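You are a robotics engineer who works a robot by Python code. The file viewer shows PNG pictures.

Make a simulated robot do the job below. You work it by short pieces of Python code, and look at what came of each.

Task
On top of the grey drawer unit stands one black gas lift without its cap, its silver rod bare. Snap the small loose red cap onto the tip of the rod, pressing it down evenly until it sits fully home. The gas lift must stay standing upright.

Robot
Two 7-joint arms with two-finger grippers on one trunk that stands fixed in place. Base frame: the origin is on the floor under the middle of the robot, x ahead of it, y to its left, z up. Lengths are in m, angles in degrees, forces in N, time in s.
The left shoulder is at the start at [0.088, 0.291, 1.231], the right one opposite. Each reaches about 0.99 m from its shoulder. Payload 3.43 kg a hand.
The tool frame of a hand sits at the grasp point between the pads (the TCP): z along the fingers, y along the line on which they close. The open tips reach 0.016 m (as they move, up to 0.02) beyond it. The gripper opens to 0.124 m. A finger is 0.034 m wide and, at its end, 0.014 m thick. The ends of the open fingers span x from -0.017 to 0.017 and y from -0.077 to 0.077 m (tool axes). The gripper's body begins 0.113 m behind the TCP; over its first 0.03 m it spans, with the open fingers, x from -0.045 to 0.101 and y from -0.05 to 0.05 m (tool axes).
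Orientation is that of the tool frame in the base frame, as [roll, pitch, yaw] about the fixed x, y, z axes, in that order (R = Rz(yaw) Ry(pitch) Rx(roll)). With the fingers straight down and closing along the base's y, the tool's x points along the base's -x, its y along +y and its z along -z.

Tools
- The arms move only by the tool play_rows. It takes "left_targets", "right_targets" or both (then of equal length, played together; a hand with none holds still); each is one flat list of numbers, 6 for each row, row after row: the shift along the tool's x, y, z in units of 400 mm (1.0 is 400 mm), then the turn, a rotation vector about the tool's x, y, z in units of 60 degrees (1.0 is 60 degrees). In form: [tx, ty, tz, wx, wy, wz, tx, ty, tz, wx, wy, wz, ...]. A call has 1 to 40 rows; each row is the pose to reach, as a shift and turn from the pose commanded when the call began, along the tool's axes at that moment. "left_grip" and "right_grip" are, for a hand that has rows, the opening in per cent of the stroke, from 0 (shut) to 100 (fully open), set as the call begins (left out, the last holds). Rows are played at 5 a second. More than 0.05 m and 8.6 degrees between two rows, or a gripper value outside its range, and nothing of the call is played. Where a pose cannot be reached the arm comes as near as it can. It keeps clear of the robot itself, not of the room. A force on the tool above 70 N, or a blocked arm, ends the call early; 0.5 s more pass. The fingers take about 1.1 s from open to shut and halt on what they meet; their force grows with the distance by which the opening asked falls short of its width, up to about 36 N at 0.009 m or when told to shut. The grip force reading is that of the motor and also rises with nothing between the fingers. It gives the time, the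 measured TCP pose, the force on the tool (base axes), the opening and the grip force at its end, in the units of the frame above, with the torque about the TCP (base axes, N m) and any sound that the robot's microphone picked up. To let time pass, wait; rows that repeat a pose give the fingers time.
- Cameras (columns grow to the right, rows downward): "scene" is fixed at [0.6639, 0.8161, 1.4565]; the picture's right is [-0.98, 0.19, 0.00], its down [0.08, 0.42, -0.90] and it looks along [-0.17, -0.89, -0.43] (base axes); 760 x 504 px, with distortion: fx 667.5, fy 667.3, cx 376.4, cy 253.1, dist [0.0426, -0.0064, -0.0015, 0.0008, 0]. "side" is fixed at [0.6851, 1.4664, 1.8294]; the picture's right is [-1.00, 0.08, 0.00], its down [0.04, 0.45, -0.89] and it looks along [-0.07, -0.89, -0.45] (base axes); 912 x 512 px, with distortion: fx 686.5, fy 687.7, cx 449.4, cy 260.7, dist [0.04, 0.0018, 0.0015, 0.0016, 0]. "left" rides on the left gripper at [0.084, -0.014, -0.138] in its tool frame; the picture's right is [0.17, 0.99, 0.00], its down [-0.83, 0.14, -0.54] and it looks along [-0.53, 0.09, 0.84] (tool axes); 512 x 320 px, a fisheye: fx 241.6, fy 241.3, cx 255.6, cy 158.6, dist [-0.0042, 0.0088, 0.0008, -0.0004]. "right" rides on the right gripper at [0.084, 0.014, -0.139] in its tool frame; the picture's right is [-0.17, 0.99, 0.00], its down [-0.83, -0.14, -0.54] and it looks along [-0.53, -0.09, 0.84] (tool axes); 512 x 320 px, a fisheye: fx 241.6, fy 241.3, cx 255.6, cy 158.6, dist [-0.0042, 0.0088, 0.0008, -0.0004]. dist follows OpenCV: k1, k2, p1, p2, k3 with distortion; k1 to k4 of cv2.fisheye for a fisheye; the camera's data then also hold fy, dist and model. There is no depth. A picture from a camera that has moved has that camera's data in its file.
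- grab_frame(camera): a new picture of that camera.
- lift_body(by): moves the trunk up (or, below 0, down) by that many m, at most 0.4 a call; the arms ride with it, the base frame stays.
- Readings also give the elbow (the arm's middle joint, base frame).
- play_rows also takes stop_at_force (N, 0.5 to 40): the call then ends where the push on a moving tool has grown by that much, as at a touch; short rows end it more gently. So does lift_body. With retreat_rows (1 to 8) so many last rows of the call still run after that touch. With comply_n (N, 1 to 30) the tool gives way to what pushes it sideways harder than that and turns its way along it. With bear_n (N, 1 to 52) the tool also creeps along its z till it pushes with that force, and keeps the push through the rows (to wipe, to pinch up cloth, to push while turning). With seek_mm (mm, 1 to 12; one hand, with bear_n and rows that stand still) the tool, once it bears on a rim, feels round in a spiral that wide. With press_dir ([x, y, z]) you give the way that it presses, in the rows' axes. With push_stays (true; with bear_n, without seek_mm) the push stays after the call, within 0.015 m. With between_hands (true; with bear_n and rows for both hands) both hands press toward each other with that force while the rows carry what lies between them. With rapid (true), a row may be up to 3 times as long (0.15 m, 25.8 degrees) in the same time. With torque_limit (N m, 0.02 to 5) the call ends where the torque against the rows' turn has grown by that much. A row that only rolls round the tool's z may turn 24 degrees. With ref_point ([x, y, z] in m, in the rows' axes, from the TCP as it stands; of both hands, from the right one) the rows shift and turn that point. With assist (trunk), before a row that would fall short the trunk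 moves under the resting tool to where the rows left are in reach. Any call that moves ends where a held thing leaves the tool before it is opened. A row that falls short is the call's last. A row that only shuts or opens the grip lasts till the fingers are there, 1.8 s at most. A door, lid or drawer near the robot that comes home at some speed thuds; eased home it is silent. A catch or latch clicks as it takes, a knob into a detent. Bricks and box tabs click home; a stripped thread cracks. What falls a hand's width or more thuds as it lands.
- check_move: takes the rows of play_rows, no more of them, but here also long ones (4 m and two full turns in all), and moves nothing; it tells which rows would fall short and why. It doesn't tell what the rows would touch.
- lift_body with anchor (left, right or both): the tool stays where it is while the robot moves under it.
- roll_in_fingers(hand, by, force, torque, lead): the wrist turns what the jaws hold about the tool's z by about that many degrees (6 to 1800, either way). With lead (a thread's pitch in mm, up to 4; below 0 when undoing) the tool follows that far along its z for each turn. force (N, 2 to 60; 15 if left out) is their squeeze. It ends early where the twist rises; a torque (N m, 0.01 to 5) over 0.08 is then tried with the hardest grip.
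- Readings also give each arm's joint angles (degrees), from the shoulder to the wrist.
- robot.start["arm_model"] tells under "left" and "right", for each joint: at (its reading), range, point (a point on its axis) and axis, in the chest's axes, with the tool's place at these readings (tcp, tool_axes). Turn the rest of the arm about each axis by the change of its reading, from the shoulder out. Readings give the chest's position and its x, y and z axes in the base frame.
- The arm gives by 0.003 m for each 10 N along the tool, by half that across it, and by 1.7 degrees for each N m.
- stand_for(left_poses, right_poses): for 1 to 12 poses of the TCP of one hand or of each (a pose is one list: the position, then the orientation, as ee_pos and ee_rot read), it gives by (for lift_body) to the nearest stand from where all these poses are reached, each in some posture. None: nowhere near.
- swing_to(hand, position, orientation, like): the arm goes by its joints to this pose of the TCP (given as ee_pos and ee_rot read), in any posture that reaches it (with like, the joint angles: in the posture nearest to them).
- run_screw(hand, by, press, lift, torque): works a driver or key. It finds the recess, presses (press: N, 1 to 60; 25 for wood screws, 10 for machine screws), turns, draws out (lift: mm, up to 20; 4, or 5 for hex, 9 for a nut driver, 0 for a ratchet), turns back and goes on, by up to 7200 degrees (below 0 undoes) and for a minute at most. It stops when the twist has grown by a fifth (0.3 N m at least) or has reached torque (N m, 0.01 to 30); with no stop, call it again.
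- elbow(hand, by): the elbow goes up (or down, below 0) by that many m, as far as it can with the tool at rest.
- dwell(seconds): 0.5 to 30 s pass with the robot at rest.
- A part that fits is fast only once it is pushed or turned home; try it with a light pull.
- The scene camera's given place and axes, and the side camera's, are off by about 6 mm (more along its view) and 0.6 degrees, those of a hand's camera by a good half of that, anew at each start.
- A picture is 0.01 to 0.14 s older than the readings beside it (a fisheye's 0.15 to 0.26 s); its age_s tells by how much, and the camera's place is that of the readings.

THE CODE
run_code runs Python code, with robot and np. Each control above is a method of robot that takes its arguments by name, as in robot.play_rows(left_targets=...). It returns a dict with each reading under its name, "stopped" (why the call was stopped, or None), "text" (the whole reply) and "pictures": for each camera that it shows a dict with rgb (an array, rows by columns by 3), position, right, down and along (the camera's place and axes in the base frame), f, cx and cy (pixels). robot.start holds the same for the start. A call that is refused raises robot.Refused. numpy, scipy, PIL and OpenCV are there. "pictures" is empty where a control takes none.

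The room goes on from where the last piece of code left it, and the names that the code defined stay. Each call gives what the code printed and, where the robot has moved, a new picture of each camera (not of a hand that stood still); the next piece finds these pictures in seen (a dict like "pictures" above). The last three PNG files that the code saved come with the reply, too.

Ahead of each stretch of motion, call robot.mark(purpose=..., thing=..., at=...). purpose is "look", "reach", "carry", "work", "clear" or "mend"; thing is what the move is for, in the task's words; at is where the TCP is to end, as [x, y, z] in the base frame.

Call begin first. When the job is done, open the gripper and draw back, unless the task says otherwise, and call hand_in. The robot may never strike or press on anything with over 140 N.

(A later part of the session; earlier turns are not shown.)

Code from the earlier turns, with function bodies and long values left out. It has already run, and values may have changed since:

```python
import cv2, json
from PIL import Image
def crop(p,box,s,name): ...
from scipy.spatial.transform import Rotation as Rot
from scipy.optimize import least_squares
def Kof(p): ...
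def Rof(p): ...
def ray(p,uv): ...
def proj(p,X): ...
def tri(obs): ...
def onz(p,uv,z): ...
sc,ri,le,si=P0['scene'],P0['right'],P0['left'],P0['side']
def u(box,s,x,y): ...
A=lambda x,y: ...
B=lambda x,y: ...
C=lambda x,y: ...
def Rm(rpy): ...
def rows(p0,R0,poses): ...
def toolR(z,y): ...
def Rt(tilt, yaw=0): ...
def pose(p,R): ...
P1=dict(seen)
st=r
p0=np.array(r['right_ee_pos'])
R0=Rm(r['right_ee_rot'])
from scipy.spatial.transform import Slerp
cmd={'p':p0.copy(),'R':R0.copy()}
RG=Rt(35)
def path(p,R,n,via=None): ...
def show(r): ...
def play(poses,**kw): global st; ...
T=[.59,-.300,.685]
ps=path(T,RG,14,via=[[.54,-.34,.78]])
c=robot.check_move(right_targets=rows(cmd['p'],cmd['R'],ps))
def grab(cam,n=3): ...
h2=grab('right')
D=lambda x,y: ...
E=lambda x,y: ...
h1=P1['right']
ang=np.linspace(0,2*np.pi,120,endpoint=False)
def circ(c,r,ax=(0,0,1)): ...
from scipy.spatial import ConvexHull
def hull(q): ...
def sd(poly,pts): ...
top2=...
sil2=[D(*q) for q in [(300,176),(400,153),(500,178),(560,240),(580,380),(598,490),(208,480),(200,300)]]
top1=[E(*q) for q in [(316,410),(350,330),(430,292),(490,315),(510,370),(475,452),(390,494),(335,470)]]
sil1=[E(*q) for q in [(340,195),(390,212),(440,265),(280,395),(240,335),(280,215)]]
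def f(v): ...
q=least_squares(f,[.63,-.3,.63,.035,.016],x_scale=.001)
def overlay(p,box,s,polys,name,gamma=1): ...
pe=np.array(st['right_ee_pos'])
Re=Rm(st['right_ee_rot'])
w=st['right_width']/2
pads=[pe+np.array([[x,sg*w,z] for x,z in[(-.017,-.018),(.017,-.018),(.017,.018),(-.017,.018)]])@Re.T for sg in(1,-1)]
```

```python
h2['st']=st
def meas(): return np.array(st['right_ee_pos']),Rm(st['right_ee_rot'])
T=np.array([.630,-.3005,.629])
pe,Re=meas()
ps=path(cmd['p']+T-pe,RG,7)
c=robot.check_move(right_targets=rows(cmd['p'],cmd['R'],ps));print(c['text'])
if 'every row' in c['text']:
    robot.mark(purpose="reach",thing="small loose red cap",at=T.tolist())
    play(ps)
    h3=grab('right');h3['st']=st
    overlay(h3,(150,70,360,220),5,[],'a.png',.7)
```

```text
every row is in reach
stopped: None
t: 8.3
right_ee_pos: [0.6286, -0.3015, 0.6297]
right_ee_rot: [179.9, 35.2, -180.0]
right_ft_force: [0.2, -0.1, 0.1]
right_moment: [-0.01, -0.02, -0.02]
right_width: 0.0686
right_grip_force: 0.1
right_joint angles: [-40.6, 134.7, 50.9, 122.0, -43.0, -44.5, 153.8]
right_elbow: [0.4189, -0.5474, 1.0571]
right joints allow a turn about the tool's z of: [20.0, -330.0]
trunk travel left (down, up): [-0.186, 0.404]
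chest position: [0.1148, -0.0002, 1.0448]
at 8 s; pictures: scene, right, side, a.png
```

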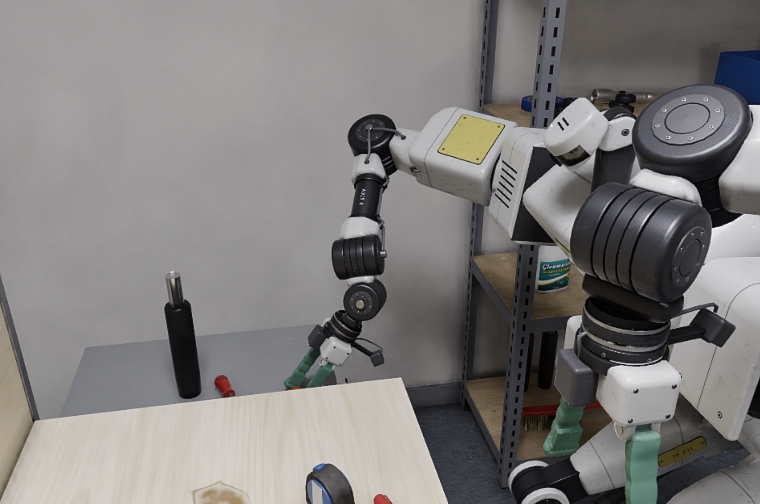

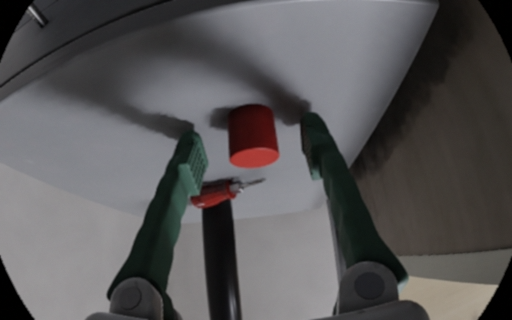

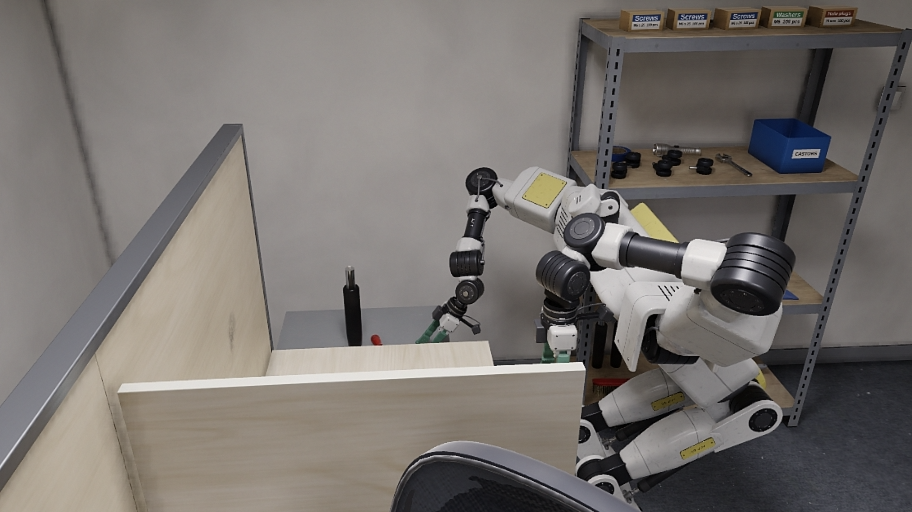

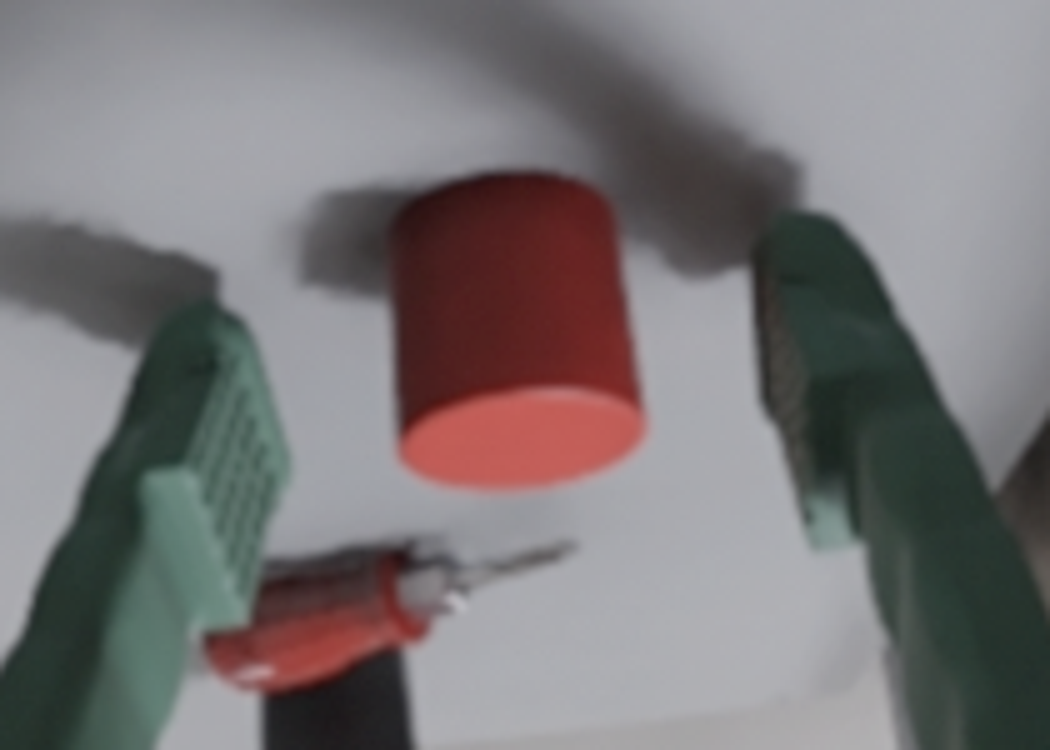

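```python
from scipy.ndimage import map_coordinates, gaussian_filter1d
def img(p): return p.get('f32',p['rgb'].astype(float))
def samp(p,uv): 
    I=img(p);return np.stack([map_coordinates(I[...,c],[uv[:,1],uv[:,0]],order=3,mode='nearest',prefilter=False) for c in range(3)],1)
def edge(p,uv,n,w=2.5):
    t=np.arange(-w-1,w+1.01,.1);v=samp(p,uv+np.outer(t,n));g=np.linalg.norm(np.gradient(v,.1,axis=0),axis=1)
    m=np.abs(t)<=w;i=np.argmax(g*m);ok=abs(t[i])<w-.15
    return uv+t[i]*n,(g[i] if ok else 0)
def walk(poly,step=1.5):
    H=hull(poly);H=np.r_[H,H[:1]];L=np.r_[0,np.cumsum(np.linalg.norm(np.diff(H,axis=0),axis=1))];o=[]
    for s in np.arange(0,L[-1],step):
        i=min(np.searchsorted(L,s,side='right')-1,len(H)-2);d=(H[i+1]-H[i])/(L[i+1]-L[i]);o.append((H[i]+d*(s-L[i]),np.array([d[1],-d[0]])))
    return o
def edges(p,poly,thr=10,w=2.5):
    o=[edge(p,a,n,w) for a,n in walk(poly)];return np.array([a for a,g in o if g>thr])
def capm(p,v):
    x,y,zt,h,r=v[:5];a=proj(p,circ([x,y,zt],r));b=proj(p,circ([x,y,zt-h],r));return a,np.r_[a,b]
G=lambda x,y:u((150,70),5,x,y)
X,e=tri([(h2,D(410,580)),(h3,G(523,439))]);print(X,e)
obs={}
for nm,p,uv in(('h1',h1,E(411,391)),('h2',h2,D(410,580)),('h3',h3,G(523,439))):
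    v=np.r_[onz(p,uv,X[2]),.0325,.0165]
    for it in range(3):
        a,b=capm(p,v);ea,eb=edges(p,a),edges(p,b)
        def f(w):
            a,b=capm(p,np.r_[w,.0165]);return np.r_[sd(a,ea),sd(b,eb)]
        q=least_squares(f,v[:4],x_scale=.001,loss='soft_l1',f_scale=.3);v=np.r_[q.x,.0165]
    obs[nm]=(p,ea,eb);print(nm,v,q.fun.std())
for names in(('h2','h3'),('h1','h2','h3')):
    def f(v):
        o=[]
        for n in names:
            p,ea,eb=obs[n];a,b=capm(p,v);o+=[sd(a,ea),sd(b,eb)]
        return np.concatenate(o)
    q=least_squares(f,v,x_scale=.001,loss='soft_l1',f_scale=.3);print(names,q.x,q.fun.std())
overlay(h3,(210,90,300,180),10,[circ(v[:3],v[4]),circ(v[:3]-[0,0,v[3]],v[4])],'a.png',.7)
s3=grab('scene');overlay(s3,(270,340,350,400),12,[circ(v[:3],v[4])],'b.png')
```

```text
[ 0.6354 -0.3037  0.6291] [array([ 0.5, -0. ]), array([-0.7,  0.1])]
h1 [ 0.6315 -0.3008  0.626   0.0315  0.0165] 0.4880369801795294
h2 [ 0.6296 -0.3036  0.6331  0.0326  0.0165] 0.307878554239646
h3 [ 0.6271 -0.3025  0.6333  0.0326  0.0165] 0.252418512687151
('h2', 'h3') [ 0.6341 -0.3034  0.6304  0.0341  0.0172] 0.48746694165350873
('h1', 'h2', 'h3') [ 0.6312 -0.3031  0.6317  0.0336  0.0169] 0.6374399638753769
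at 8 s; pictures: a.png, b.png
```

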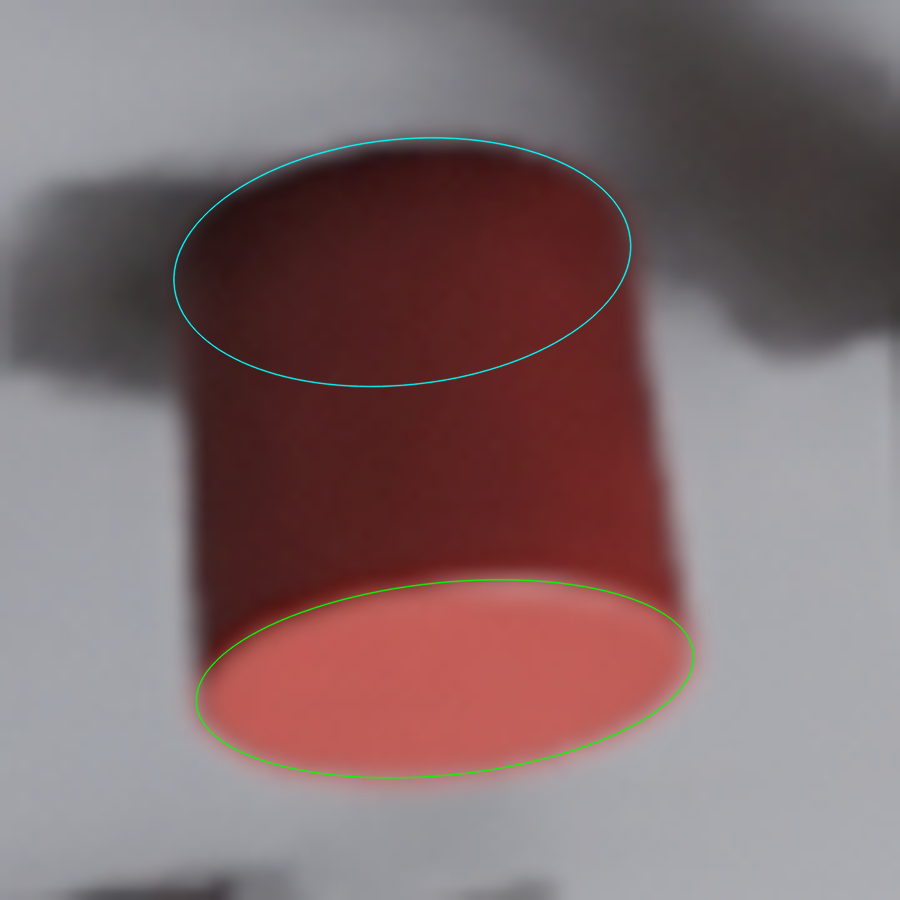

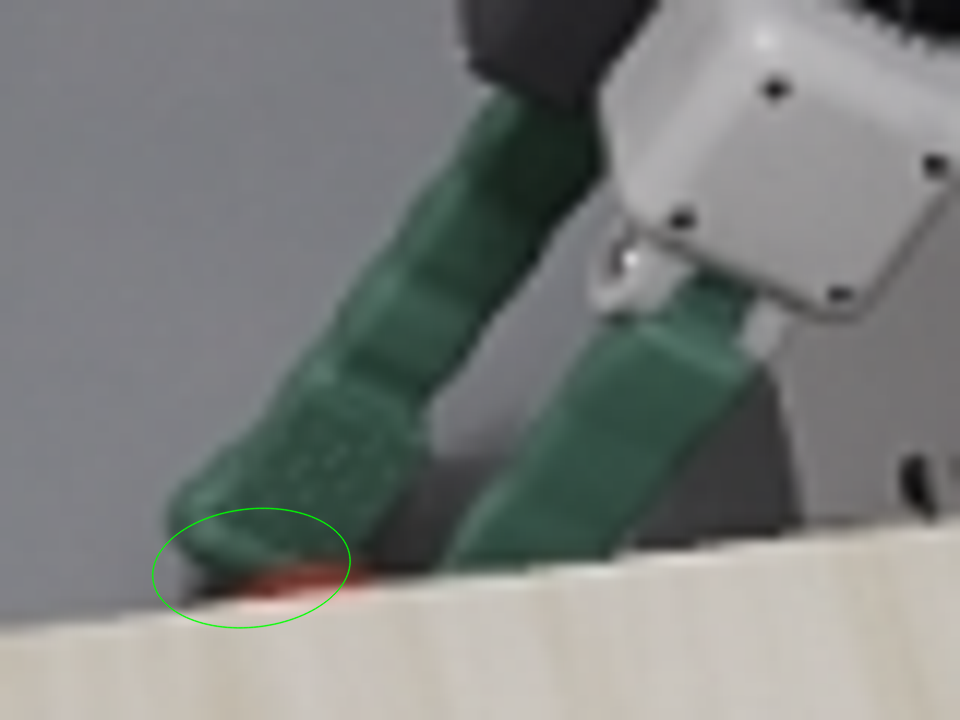

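```python
pe,Re=meas();d=np.array([.0025,.001,0.])
robot.mark(purpose="reach",thing="small loose red cap",at=(pe+d).tolist())
play([(cmd['p']+d,RG)]*4,right_grip=15)
h4=grab('right');h4['st']=st
overlay(h4,(190,80,320,200),8,[],'a.png',.7)
```

```text
stopped: None
t: 9.2
right_ee_pos: [0.6316, -0.2994, 0.6299]
right_ee_rot: [179.9, 35.2, -180.0]
right_ft_force: [0.7, 0.3, -0.5]
right_mean force: [0.27, -0.38, -0.36]
right_moment: [-0.03, 0.03, 0.0]
right_width: 0.0337
right_grip_force: 35.6
right_joint angles: [-40.6, 135.0, 51.0, 121.5, -42.9, -44.2, 153.7]
right_elbow: [0.4213, -0.5446, 1.0546]
right joints allow a turn about the tool's z of: [20.0, -330.0]
trunk travel left (down, up): [-0.186, 0.404]
chest position: [0.1149, -0.0002, 1.0448]
at 9 s; pictures: scene, right, side, a.png
```

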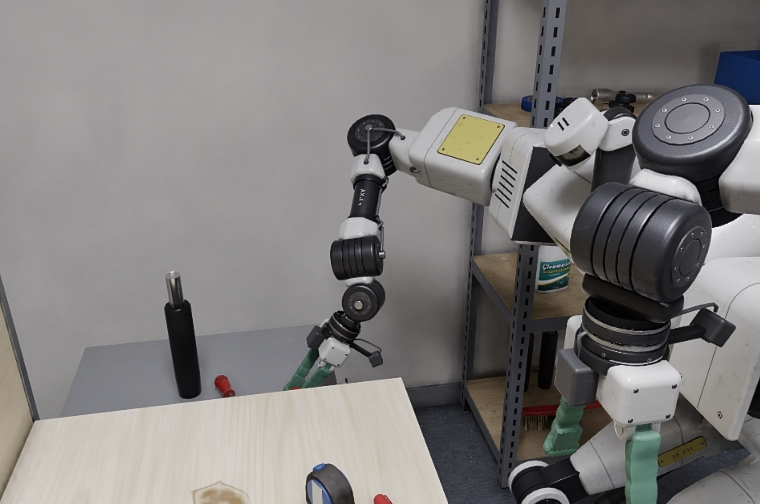

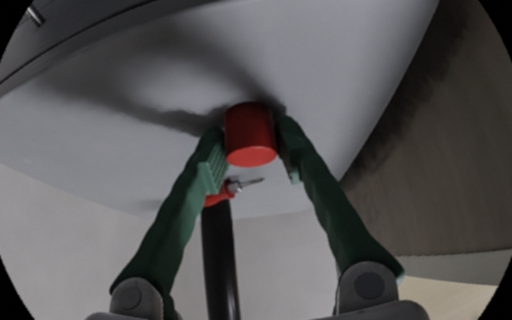

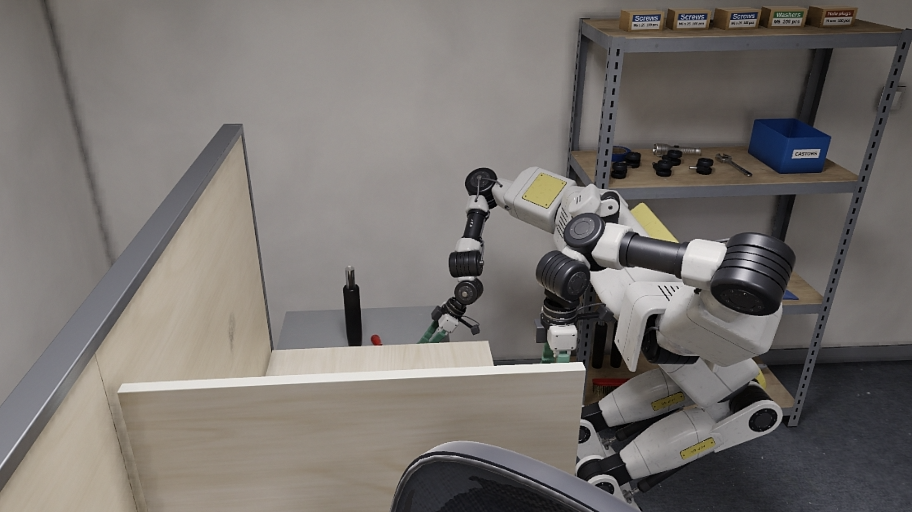

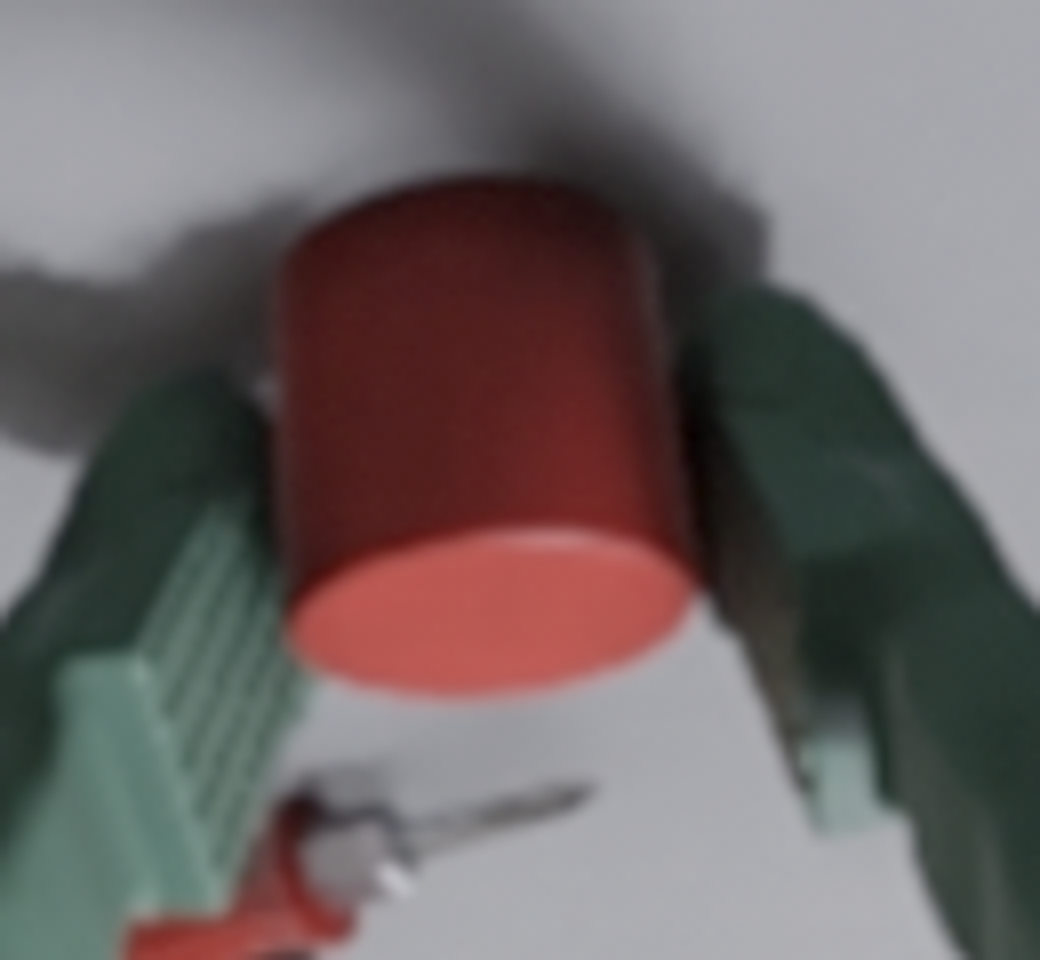

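```python
pe,Re=meas();T=np.array([.843,-.386,.930]);off=cmd['p']-pe
ps=path(T+off,RG,18,via=[[.635,-.30,.85],[.70,-.36,.965]])
print(max(np.linalg.norm(a[0]-b[0]) for a,b in zip(ps[:-1],ps[1:])))
c=robot.check_move(right_targets=rows(cmd['p'],cmd['R'],ps));print(c['text'])
if 'every row' in c['text']:
    robot.mark(purpose="carry",thing="small loose red cap",at=T.tolist())
    play(ps)
    h5=grab('right');h5['st']=st;s5=grab('scene',5);d5=grab('side',5)
    overlay(h5,(190,30,320,190),7,[],'a.png',.7)
    overlay(s5,(140,220,210,320),11,[],'b.png')
    overlay(d5,(325,235,375,300),16,[],'c.png')
```

```text
0.03719307458630036
every row is in reach
stopped: None
t: 13.3
right_ee_pos: [0.8414, -0.3868, 0.9312]
right_ee_rot: [179.9, 35.3, -180.0]
right_ft_force: [0.2, 0.9, -0.1]
right_moment: [0.02, 0.01, -0.02]
right_width: 0.0337
right_grip_force: 36.3
right_joint angles: [-15.5, 141.3, 59.3, 79.7, -58.2, 4.0, 132.5]
right_elbow: [0.4029, -0.5113, 1.1933]
right joints allow a turn about the tool's z of: [50.0, -310.0]
trunk travel left (down, up): [-0.186, 0.404]
chest position: [0.1163, 0.0008, 1.0476]
at 13 s; pictures: scene, right, side, a.png, b.png, c.png
```

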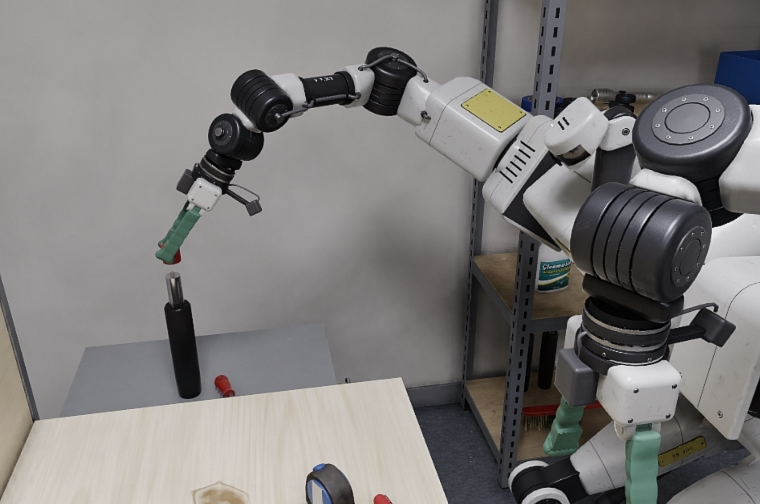

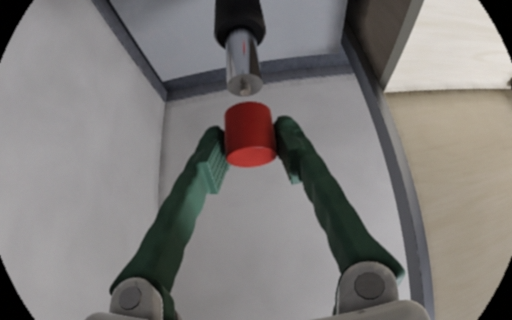

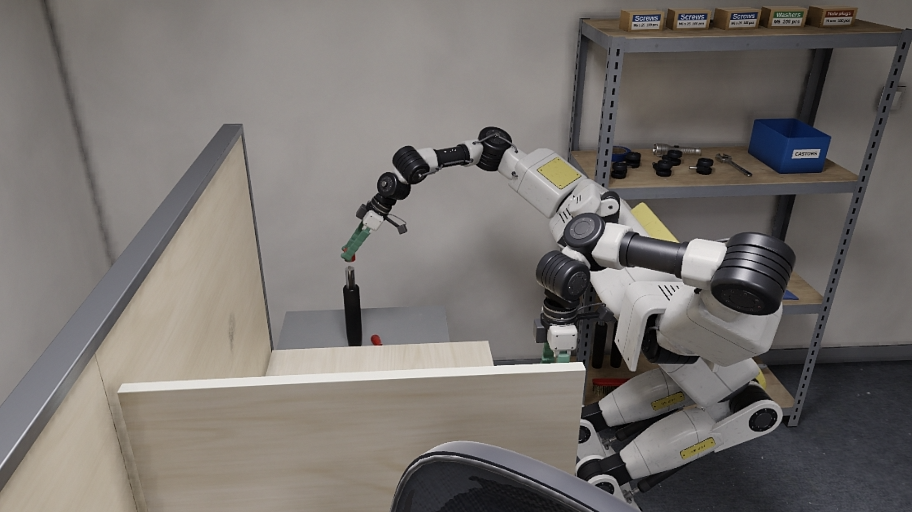

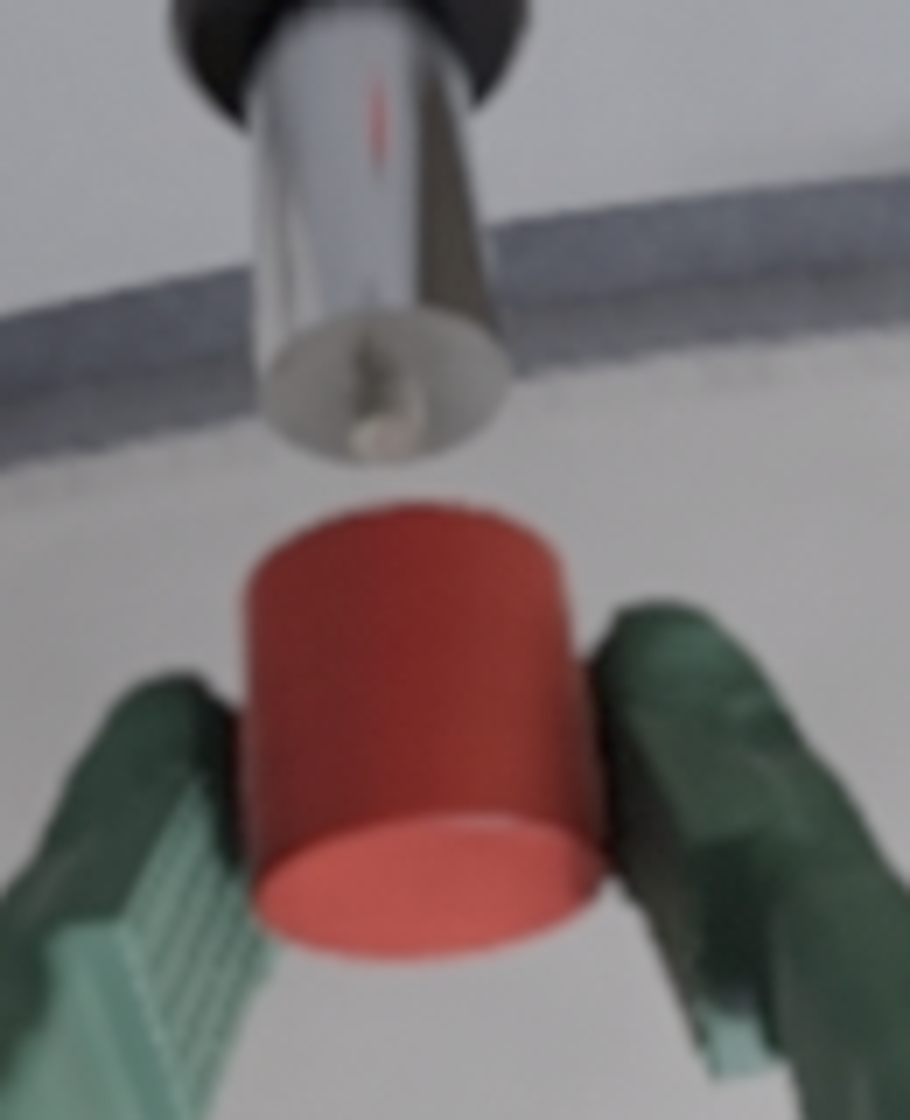

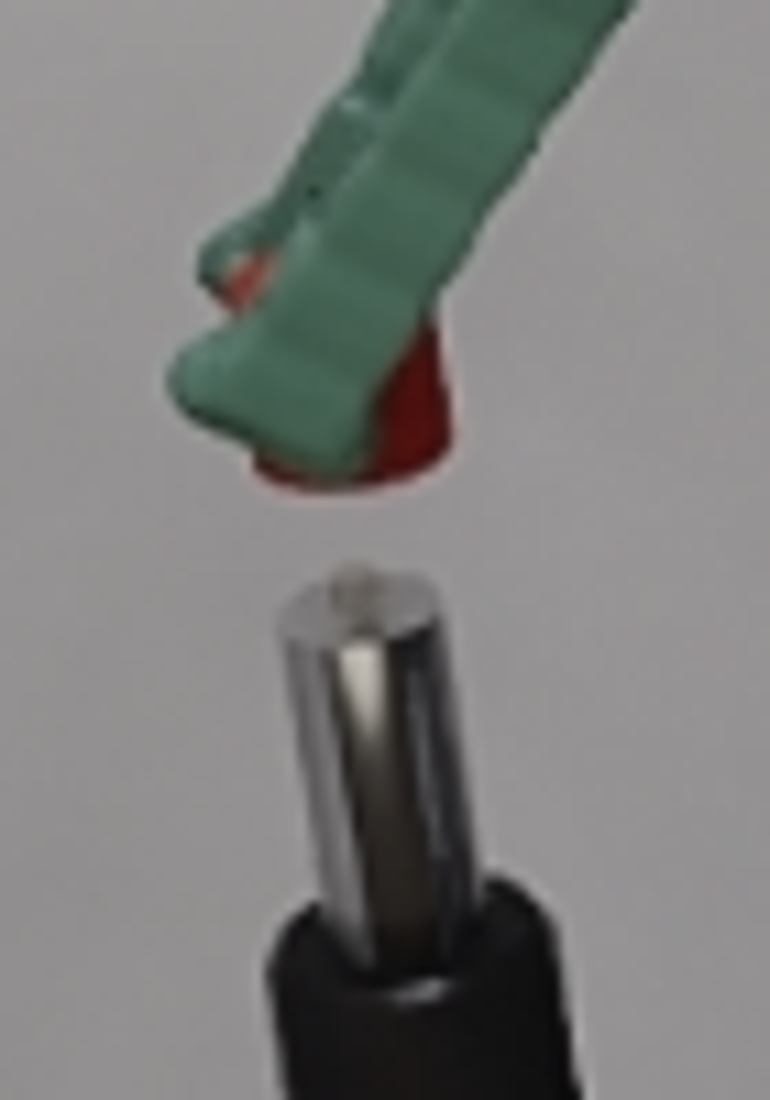

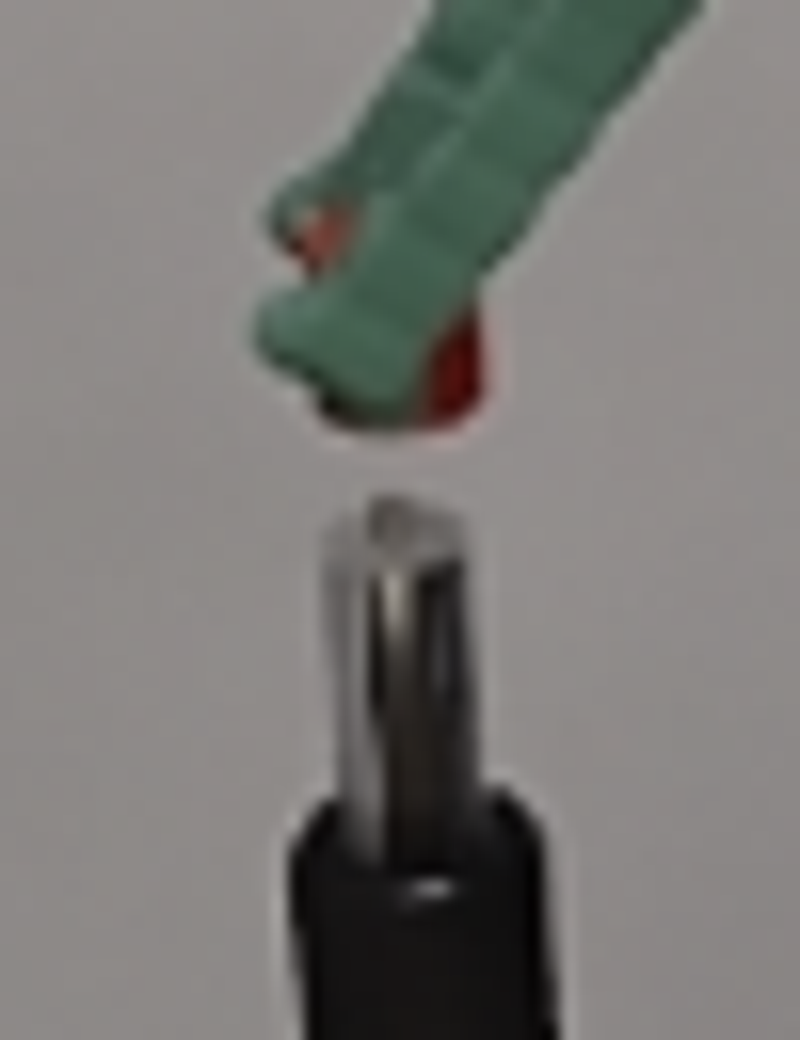

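```python
H=lambda x,y:u((190,30),7,x,y);Sx=lambda x,y:u((140,220),11,x,y);Dx=lambda x,y:u((325,235),16,x,y)
# cap in the hand picture
def fitcap(p,v,r=.017):
    for it in range(3):
        a,b=capm(p,np.r_[v,r]);ea,eb=edges(p,a,8),edges(p,b,8)
        def f(w):
            a,b=capm(p,np.r_[w,r]);return np.r_[sd(a,ea),sd(b,eb)]
        q=least_squares(f,v,x_scale=.001,loss='soft_l1',f_scale=.3);v=q.x
    return v,q.fun.std(),ea,eb
for p in (h4,h5):
    pe=np.array(p['st']['right_ee_pos']);v,sg,ea,eb=fitcap(p,np.r_[pe+[0,-.003,.002],.0335]);print('cap',v,v[:3]-pe,sg)
capv=v
c=onz(h5,H(387,386),.871);print(c)
for it in range(3):
    er=edges(h5,proj(h5,circ(c,.014)),4,1.8)
    q=least_squares(lambda w:sd(proj(h5,circ(w,.014)),er),c,x_scale=.001,loss='soft_l1',f_scale=.3);c=q.x
print('rod',c,q.fun.std(),'rel',c-capv[:3])
rodv=c
def model(cv,rv,rc=.017,rr=.014): return [circ(cv[:3],rc),circ(cv[:3]-[0,0,cv[3]],rc),circ(rv,rr),circ(rv-[0,0,.06],rr),circ(rv-[0,0,.068],.025),circ(rv-[0,0,.1],.025)]
overlay(h5,(190,0,320,180),6,model(capv,rodv),'a.png',.7)
def shifted(p,d): 
    p=dict(p);p['cx']+=d[0];p['cy']+=d[1];return p
s5s=shifted(s5,np.array(Sx(360,607))-proj(s5,rodv)[0]);overlay(s5s,(140,220,210,330),10,model(capv,rodv),'b.png')
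d5s=shifted(d5,np.array(Dx(395,535))-proj(d5,rodv)[0]);overlay(d5s,(325,235,375,305),16,model(capv,rodv),'c.png')
```

```text
cap [ 0.6282 -0.3029  0.6332  0.033 ] [-0.0034 -0.0035  0.0033] 0.5238329458985461
cap [ 0.8419 -0.39    0.9341  0.0336] [ 0.0005 -0.0032  0.0029] 0.5053571509924213
[ 0.8425 -0.3896  0.871 ]
rod [ 0.8392 -0.3896  0.8743] 0.22990764785721793 rel [-0.0027  0.0004 -0.0598]
at 13 s; pictures: a.png, b.png, c.png
```

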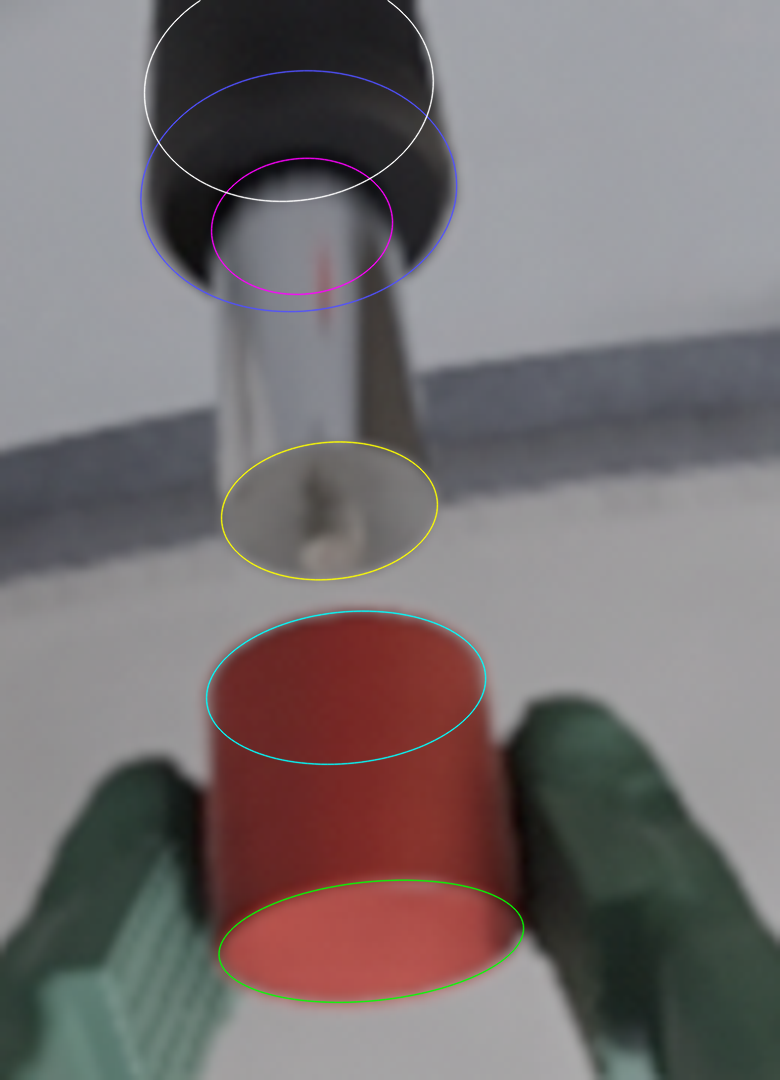

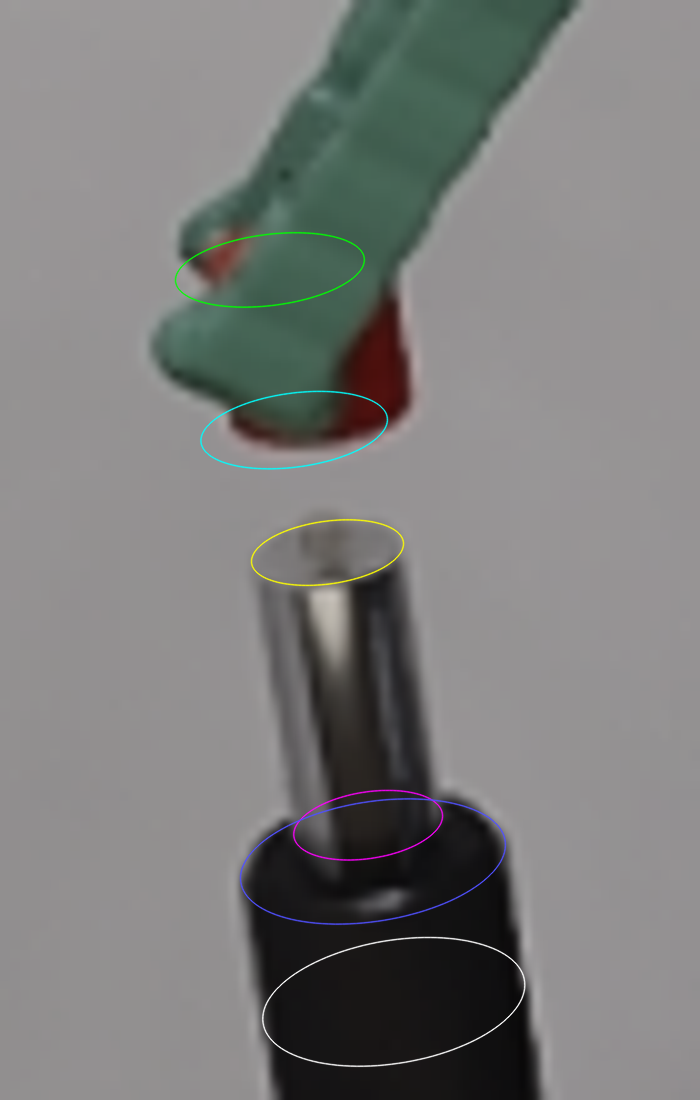

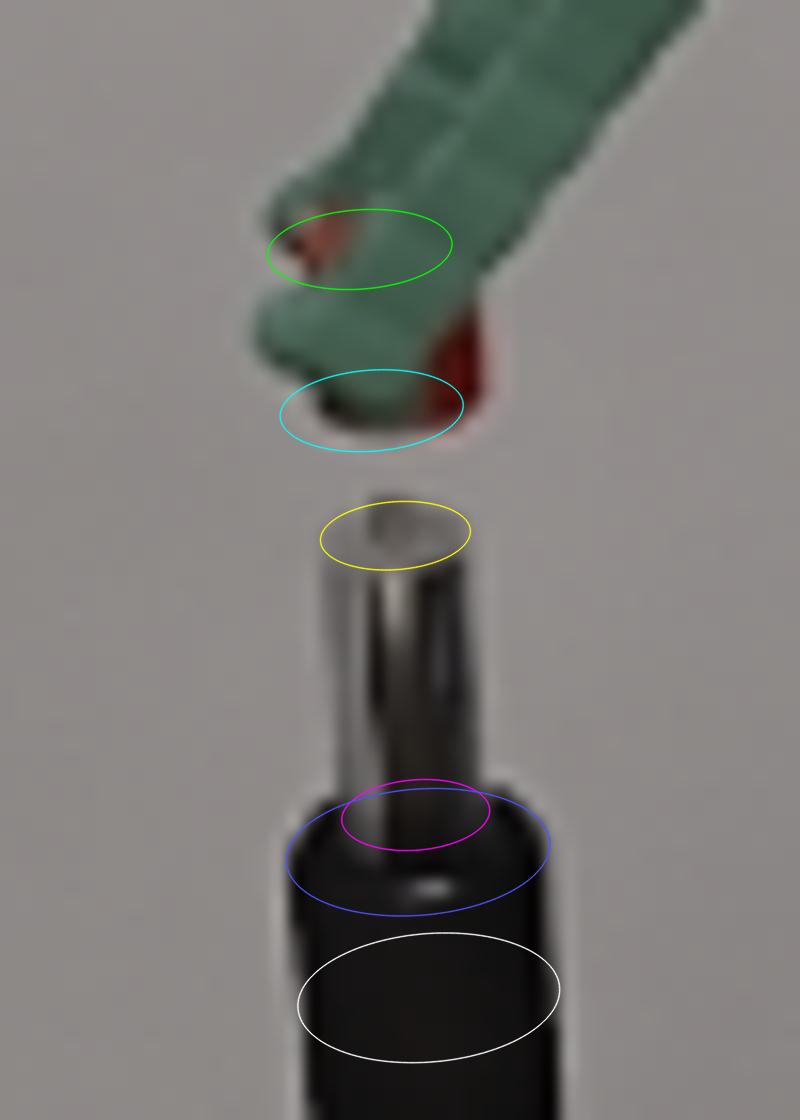

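```python
def rotcam(p,w):
    p=dict(p);R=Rof(p)@Rot.from_rotvec(w).as_matrix();p['right'],p['down'],p['along']=R.T;return p
# v: cap x,y,ztop,h,r | rod x,y,ztop,rtop,rlow | body r | rots hand,scene,side
def shapes(p,v):
    ct=proj(p,circ(v[:3],v[4]));cb=proj(p,circ(v[:3]-[0,0,v[3]],v[4]));c=v[5:8]
    rt=proj(p,circ(c,v[8]));rl=proj(p,circ(c-[0,0,.05],v[9]))
    return {'ctop':proj(p,circ(v[:3],v[4]-.0002)),'cap':np.r_[ct,cb],'rtop':rt,'rod':np.r_[rt,rl],'body':np.r_[proj(p,circ(c-[0,0,.07],v[10])),proj(p,circ(c-[0,0,.11 if p['model']=='fisheye' else .2],v[10]))]}
def sel(p,v,key,fn,thr,w=1.5,step=1.):
    o=[]
    for a,n in walk(shapes(p,v)[key],step):
        if fn(a,n):
            e,g=edge(p,a,n,w)
            if g>thr:o.append(e)
    return np.array(o)
v=np.r_[.8385,-.390,.9355,.033,.0167,.841,-.3896,.872,.0137,.0143,.025,np.zeros(9)]
cams=[h5,s5,d5]
for i,uv in((1,Sx(360,607)),(2,Dx(395,535))):
    v[11+3*i:13+3*i]=least_squares(lambda w:proj(rotcam(cams[i],[*w,0]),v[5:8])[0]-uv,[0,0]).x
side_=lambda a,n:abs(n[0])>.97
def jointfit(cams,v,caprule,rodtop=True):
  for it in range(3):
    O=[]
    for i,p0_ in enumerate(cams):
        p=rotcam(p0_,v[11+3*i:14+3*i]);yt=proj(p,v[5:8])[0,1];yl=proj(p,v[5:8]-[0,0,.043])[0,1]
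        O.append((i,'cap',sel(p,v,'cap',caprule[i],8)))
        O.append((i,'rod',sel(p,v,'rod',lambda a,n:side_(a,n) and min(yt,yl)+1<a[1]<max(yt,yl)-1,5)))
        O.append((i,'body',sel(p,v,'body',lambda a,n:side_(a,n) and a[1]>3,15,step=2)))
        if i==0: O.append((i,'ctop',sel(p,v,'ctop',lambda a,n:abs(n[0])<.6,8,step=2)))
        if rodtop: O.append((i,'rtop',sel(p,v,'rtop',(lambda a,n:True) if i==0 else (lambda a,n:n[0]>.1),4)))
    O=[o for o in O if len(o[2])]
    def f(v):
        sh=[shapes(rotcam(p,v[11+3*i:14+3*i]),v) for i,p in enumerate(cams)]
        return np.concatenate([sd(sh[i][k],e) for i,k,e in O]+[v[11:14]/.006*.3,v[14:]/.012*.3])
    q=least_squares(f,v,x_scale=.001,loss='soft_l1',f_scale=.3);v=q.x
  print('cap',v[:5],'rod',v[5:11],'rot',np.degrees(v[11:]),'\nrod-cap mm',1000*(v[5:8]-v[:3]),'gap',v[2]-v[3]-v[7])
  sh=[shapes(rotcam(p,v[11+3*i:14+3*i]),v) for i,p in enumerate(cams)]
  for i,k,e in O: d=sd(sh[i][k],e);print(i,k,len(e),round(d.mean(),2),round(d.std(),2))
  return v,O
def mdl(v): return [circ(v[:3],v[4]),circ(v[:3]-[0,0,v[3]],v[4]),circ(v[5:8],v[8]),circ(v[5:8]-[0,0,.05],v[9]),circ(v[5:8]-[0,0,.075],v[10])]
rules=[lambda a,n:a[1]<122 or (a[1]>160 and n[1]>.75),
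       lambda a,n:(a[0]>175 and a[1]>251) or a[1]>261.5 and not 167<a[0]<173,
       lambda a,n:(a[0]>351.5 and a[1]>255) or (a[1]>260 and a[0]<346.5)]
v5,O=jointfit(cams,v,rules)
overlay(rotcam(h5,v5[11:14]),(190,0,320,180),6,mdl(v5),'a.png',.7)
overlay(rotcam(s5,v5[14:17]),(140,220,210,330),10,mdl(v5),'b.png')
overlay(rotcam(d5,v5[17:20]),(325,235,375,305),16,mdl(v5),'c.png')
```

```text
cap [ 0.8353 -0.3893  0.9354  0.0324  0.0161] rod [ 0.8389 -0.39    0.8722  0.014   0.013   0.0248] rot [ 0.5183 -0.0276 -0.2969  0.2314 -0.1712  0.327  -0.0576  0.1475  0.3348] 
rod-cap mm [  3.6142  -0.7161 -63.1531] gap 0.030759396139831918
0 cap 121 -0.02 0.11
0 rod 64 0.01 0.46
0 body 30 -0.01 0.21
0 ctop 45 0.09 0.21
0 rtop 91 -0.02 0.32
1 cap 23 0.04 0.13
1 rod 37 -0.03 0.13
1 body 58 0.07 0.13
1 rtop 14 0.11 0.29
2 cap 12 -0.07 0.12
2 rod 20 -0.07 0.1
2 body 38 -0.15 0.14
2 rtop 8 0.22 0.43
at 13 s; pictures: a.png, b.png, c.png
```

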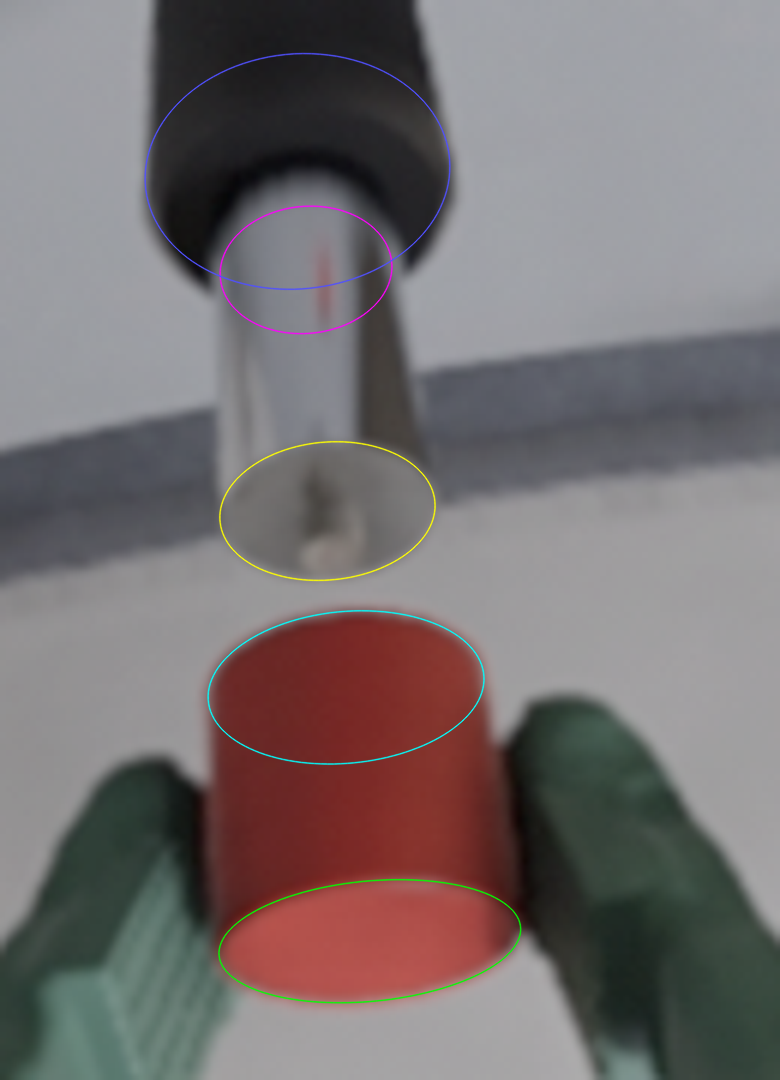

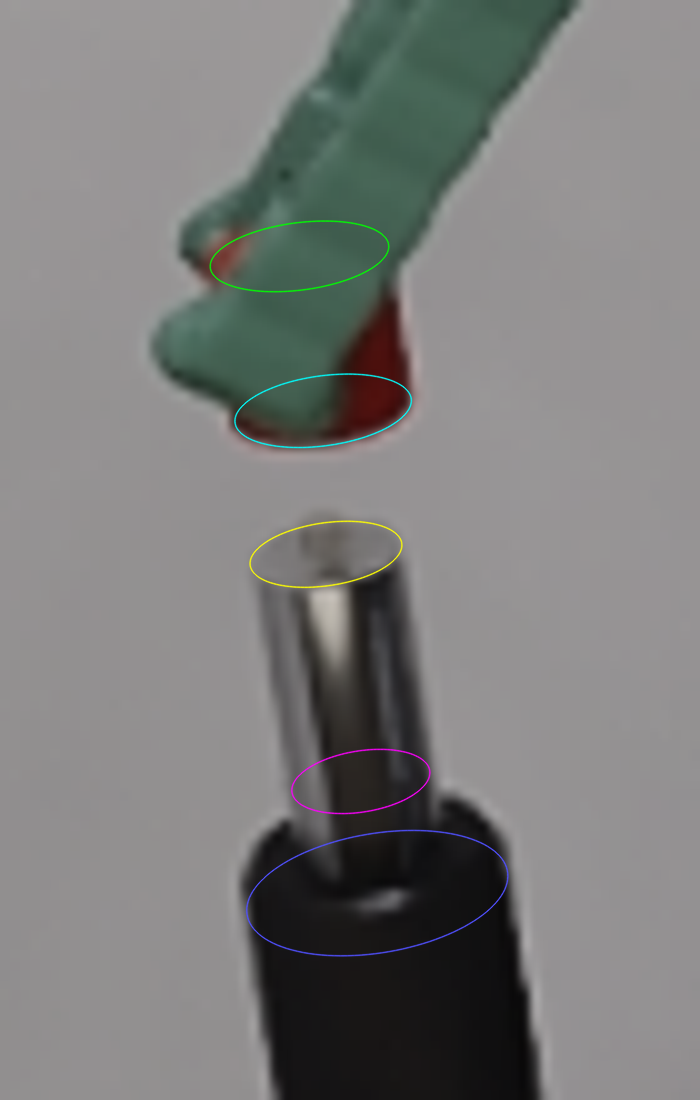

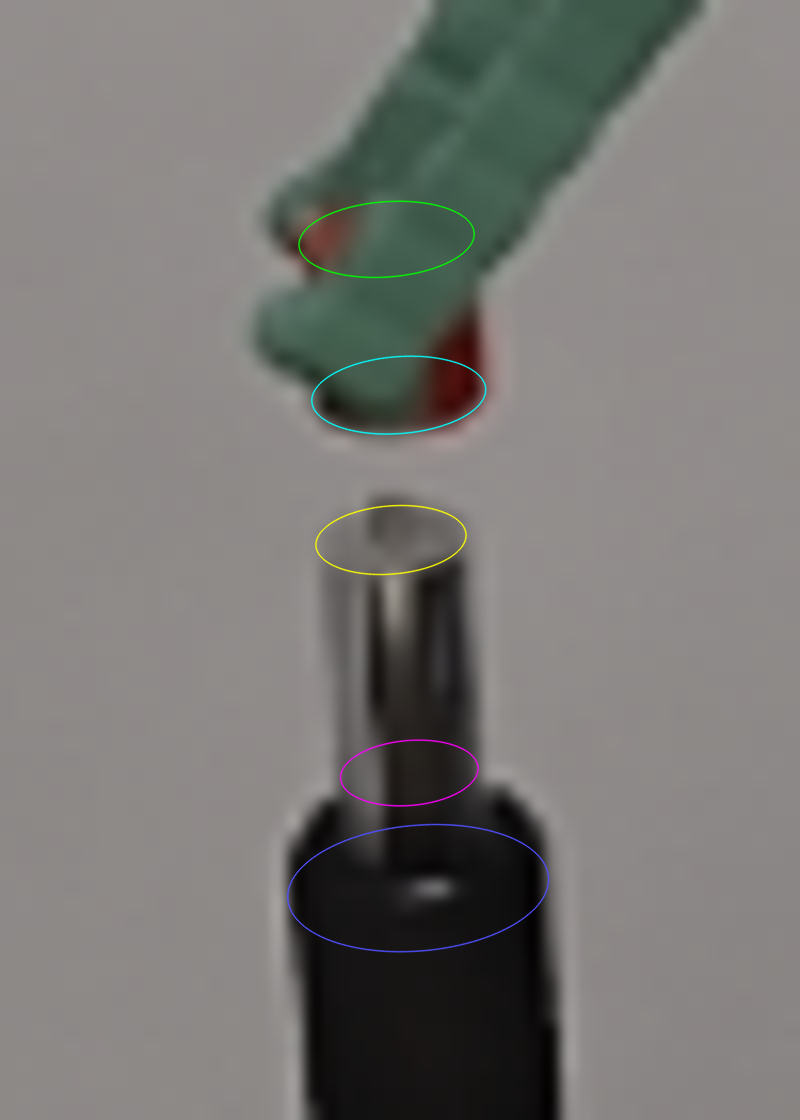

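```python
pe,Re=meas();d=np.array([.0035,-.0006,-.0255])
robot.mark(purpose="carry",thing="small loose red cap",at=(pe+d).tolist())
play(path(cmd['p']+d,RG,5))
h6=grab('right');h6['st']=st;s6=grab('scene',5);d6=grab('side',5)
dm=meas()[0]-pe;print('moved',dm)
v=v5.copy();v[:3]+=dm
def rules_for(v):
    ds=proj(s5,v[:3])[0]-proj(s5,v5[:3])[0];dd=proj(d5,v[:3])[0]-proj(d5,v5[:3])[0]
    return [rules[0],lambda a,n:rules[1](a-ds,n),lambda a,n:rules[2](a-dd,n)]
overlay(rotcam(h6,v[11:14]),(190,20,320,180),6,mdl(v),'a.png',.7)
overlay(rotcam(s6,v[14:17]),(140,230,210,330),10,mdl(v),'b.png')
v6,O=jointfit([h6,s6,d6],v,rules_for(v))
```

```text
stopped: None
t: 14.6
right_ee_pos: [0.8444, -0.3863, 0.9052]
right_ee_rot: [179.9, 35.2, -180.0]
right_ft_force: [-0.2, 0.6, 0.3]
right_moment: [0.01, -0.01, 0.01]
right_width: 0.0337
right_grip_force: 35.6
right_joint angles: [-17.7, 141.0, 58.7, 80.2, -55.9, 2.3, 132.9]
right_elbow: [0.4119, -0.5114, 1.1818]
right joints allow a turn about the tool's z of: [50.0, -310.0]
trunk travel left (down, up): [-0.186, 0.404]
chest position: [0.1164, 0.0009, 1.0476]
moved [ 0.003   0.0005 -0.026 ]
cap [ 0.8355 -0.3894  0.9093  0.0326  0.0159] rod [ 0.8356 -0.3894  0.8751  0.0141  0.013   0.0246] rot [ 0.6169 -0.0626 -0.3918  0.2887 -0.0439  0.4142 -0.0101  0.2286  0.3054] 
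rod-cap mm [  0.1329  -0.0942 -34.2811] gap 0.0016826391839234178
0 cap 114 -0.01 0.15
0 rod 72 0.01 0.47
0 body 32 -0.12 0.3
0 ctop 45 0.05 0.22
0 rtop 38 0.09 0.43
1 cap 24 -0.07 0.48
1 rod 37 -0.11 0.19
1 body 58 0.12 0.12
1 rtop 11 -0.15 0.66
2 cap 12 -0.06 0.44
2 rod 20 -0.12 0.15
2 body 38 -0.11 0.13
2 rtop 5 0.04 0.53
at 15 s; pictures: scene, right, side, a.png, b.png
```

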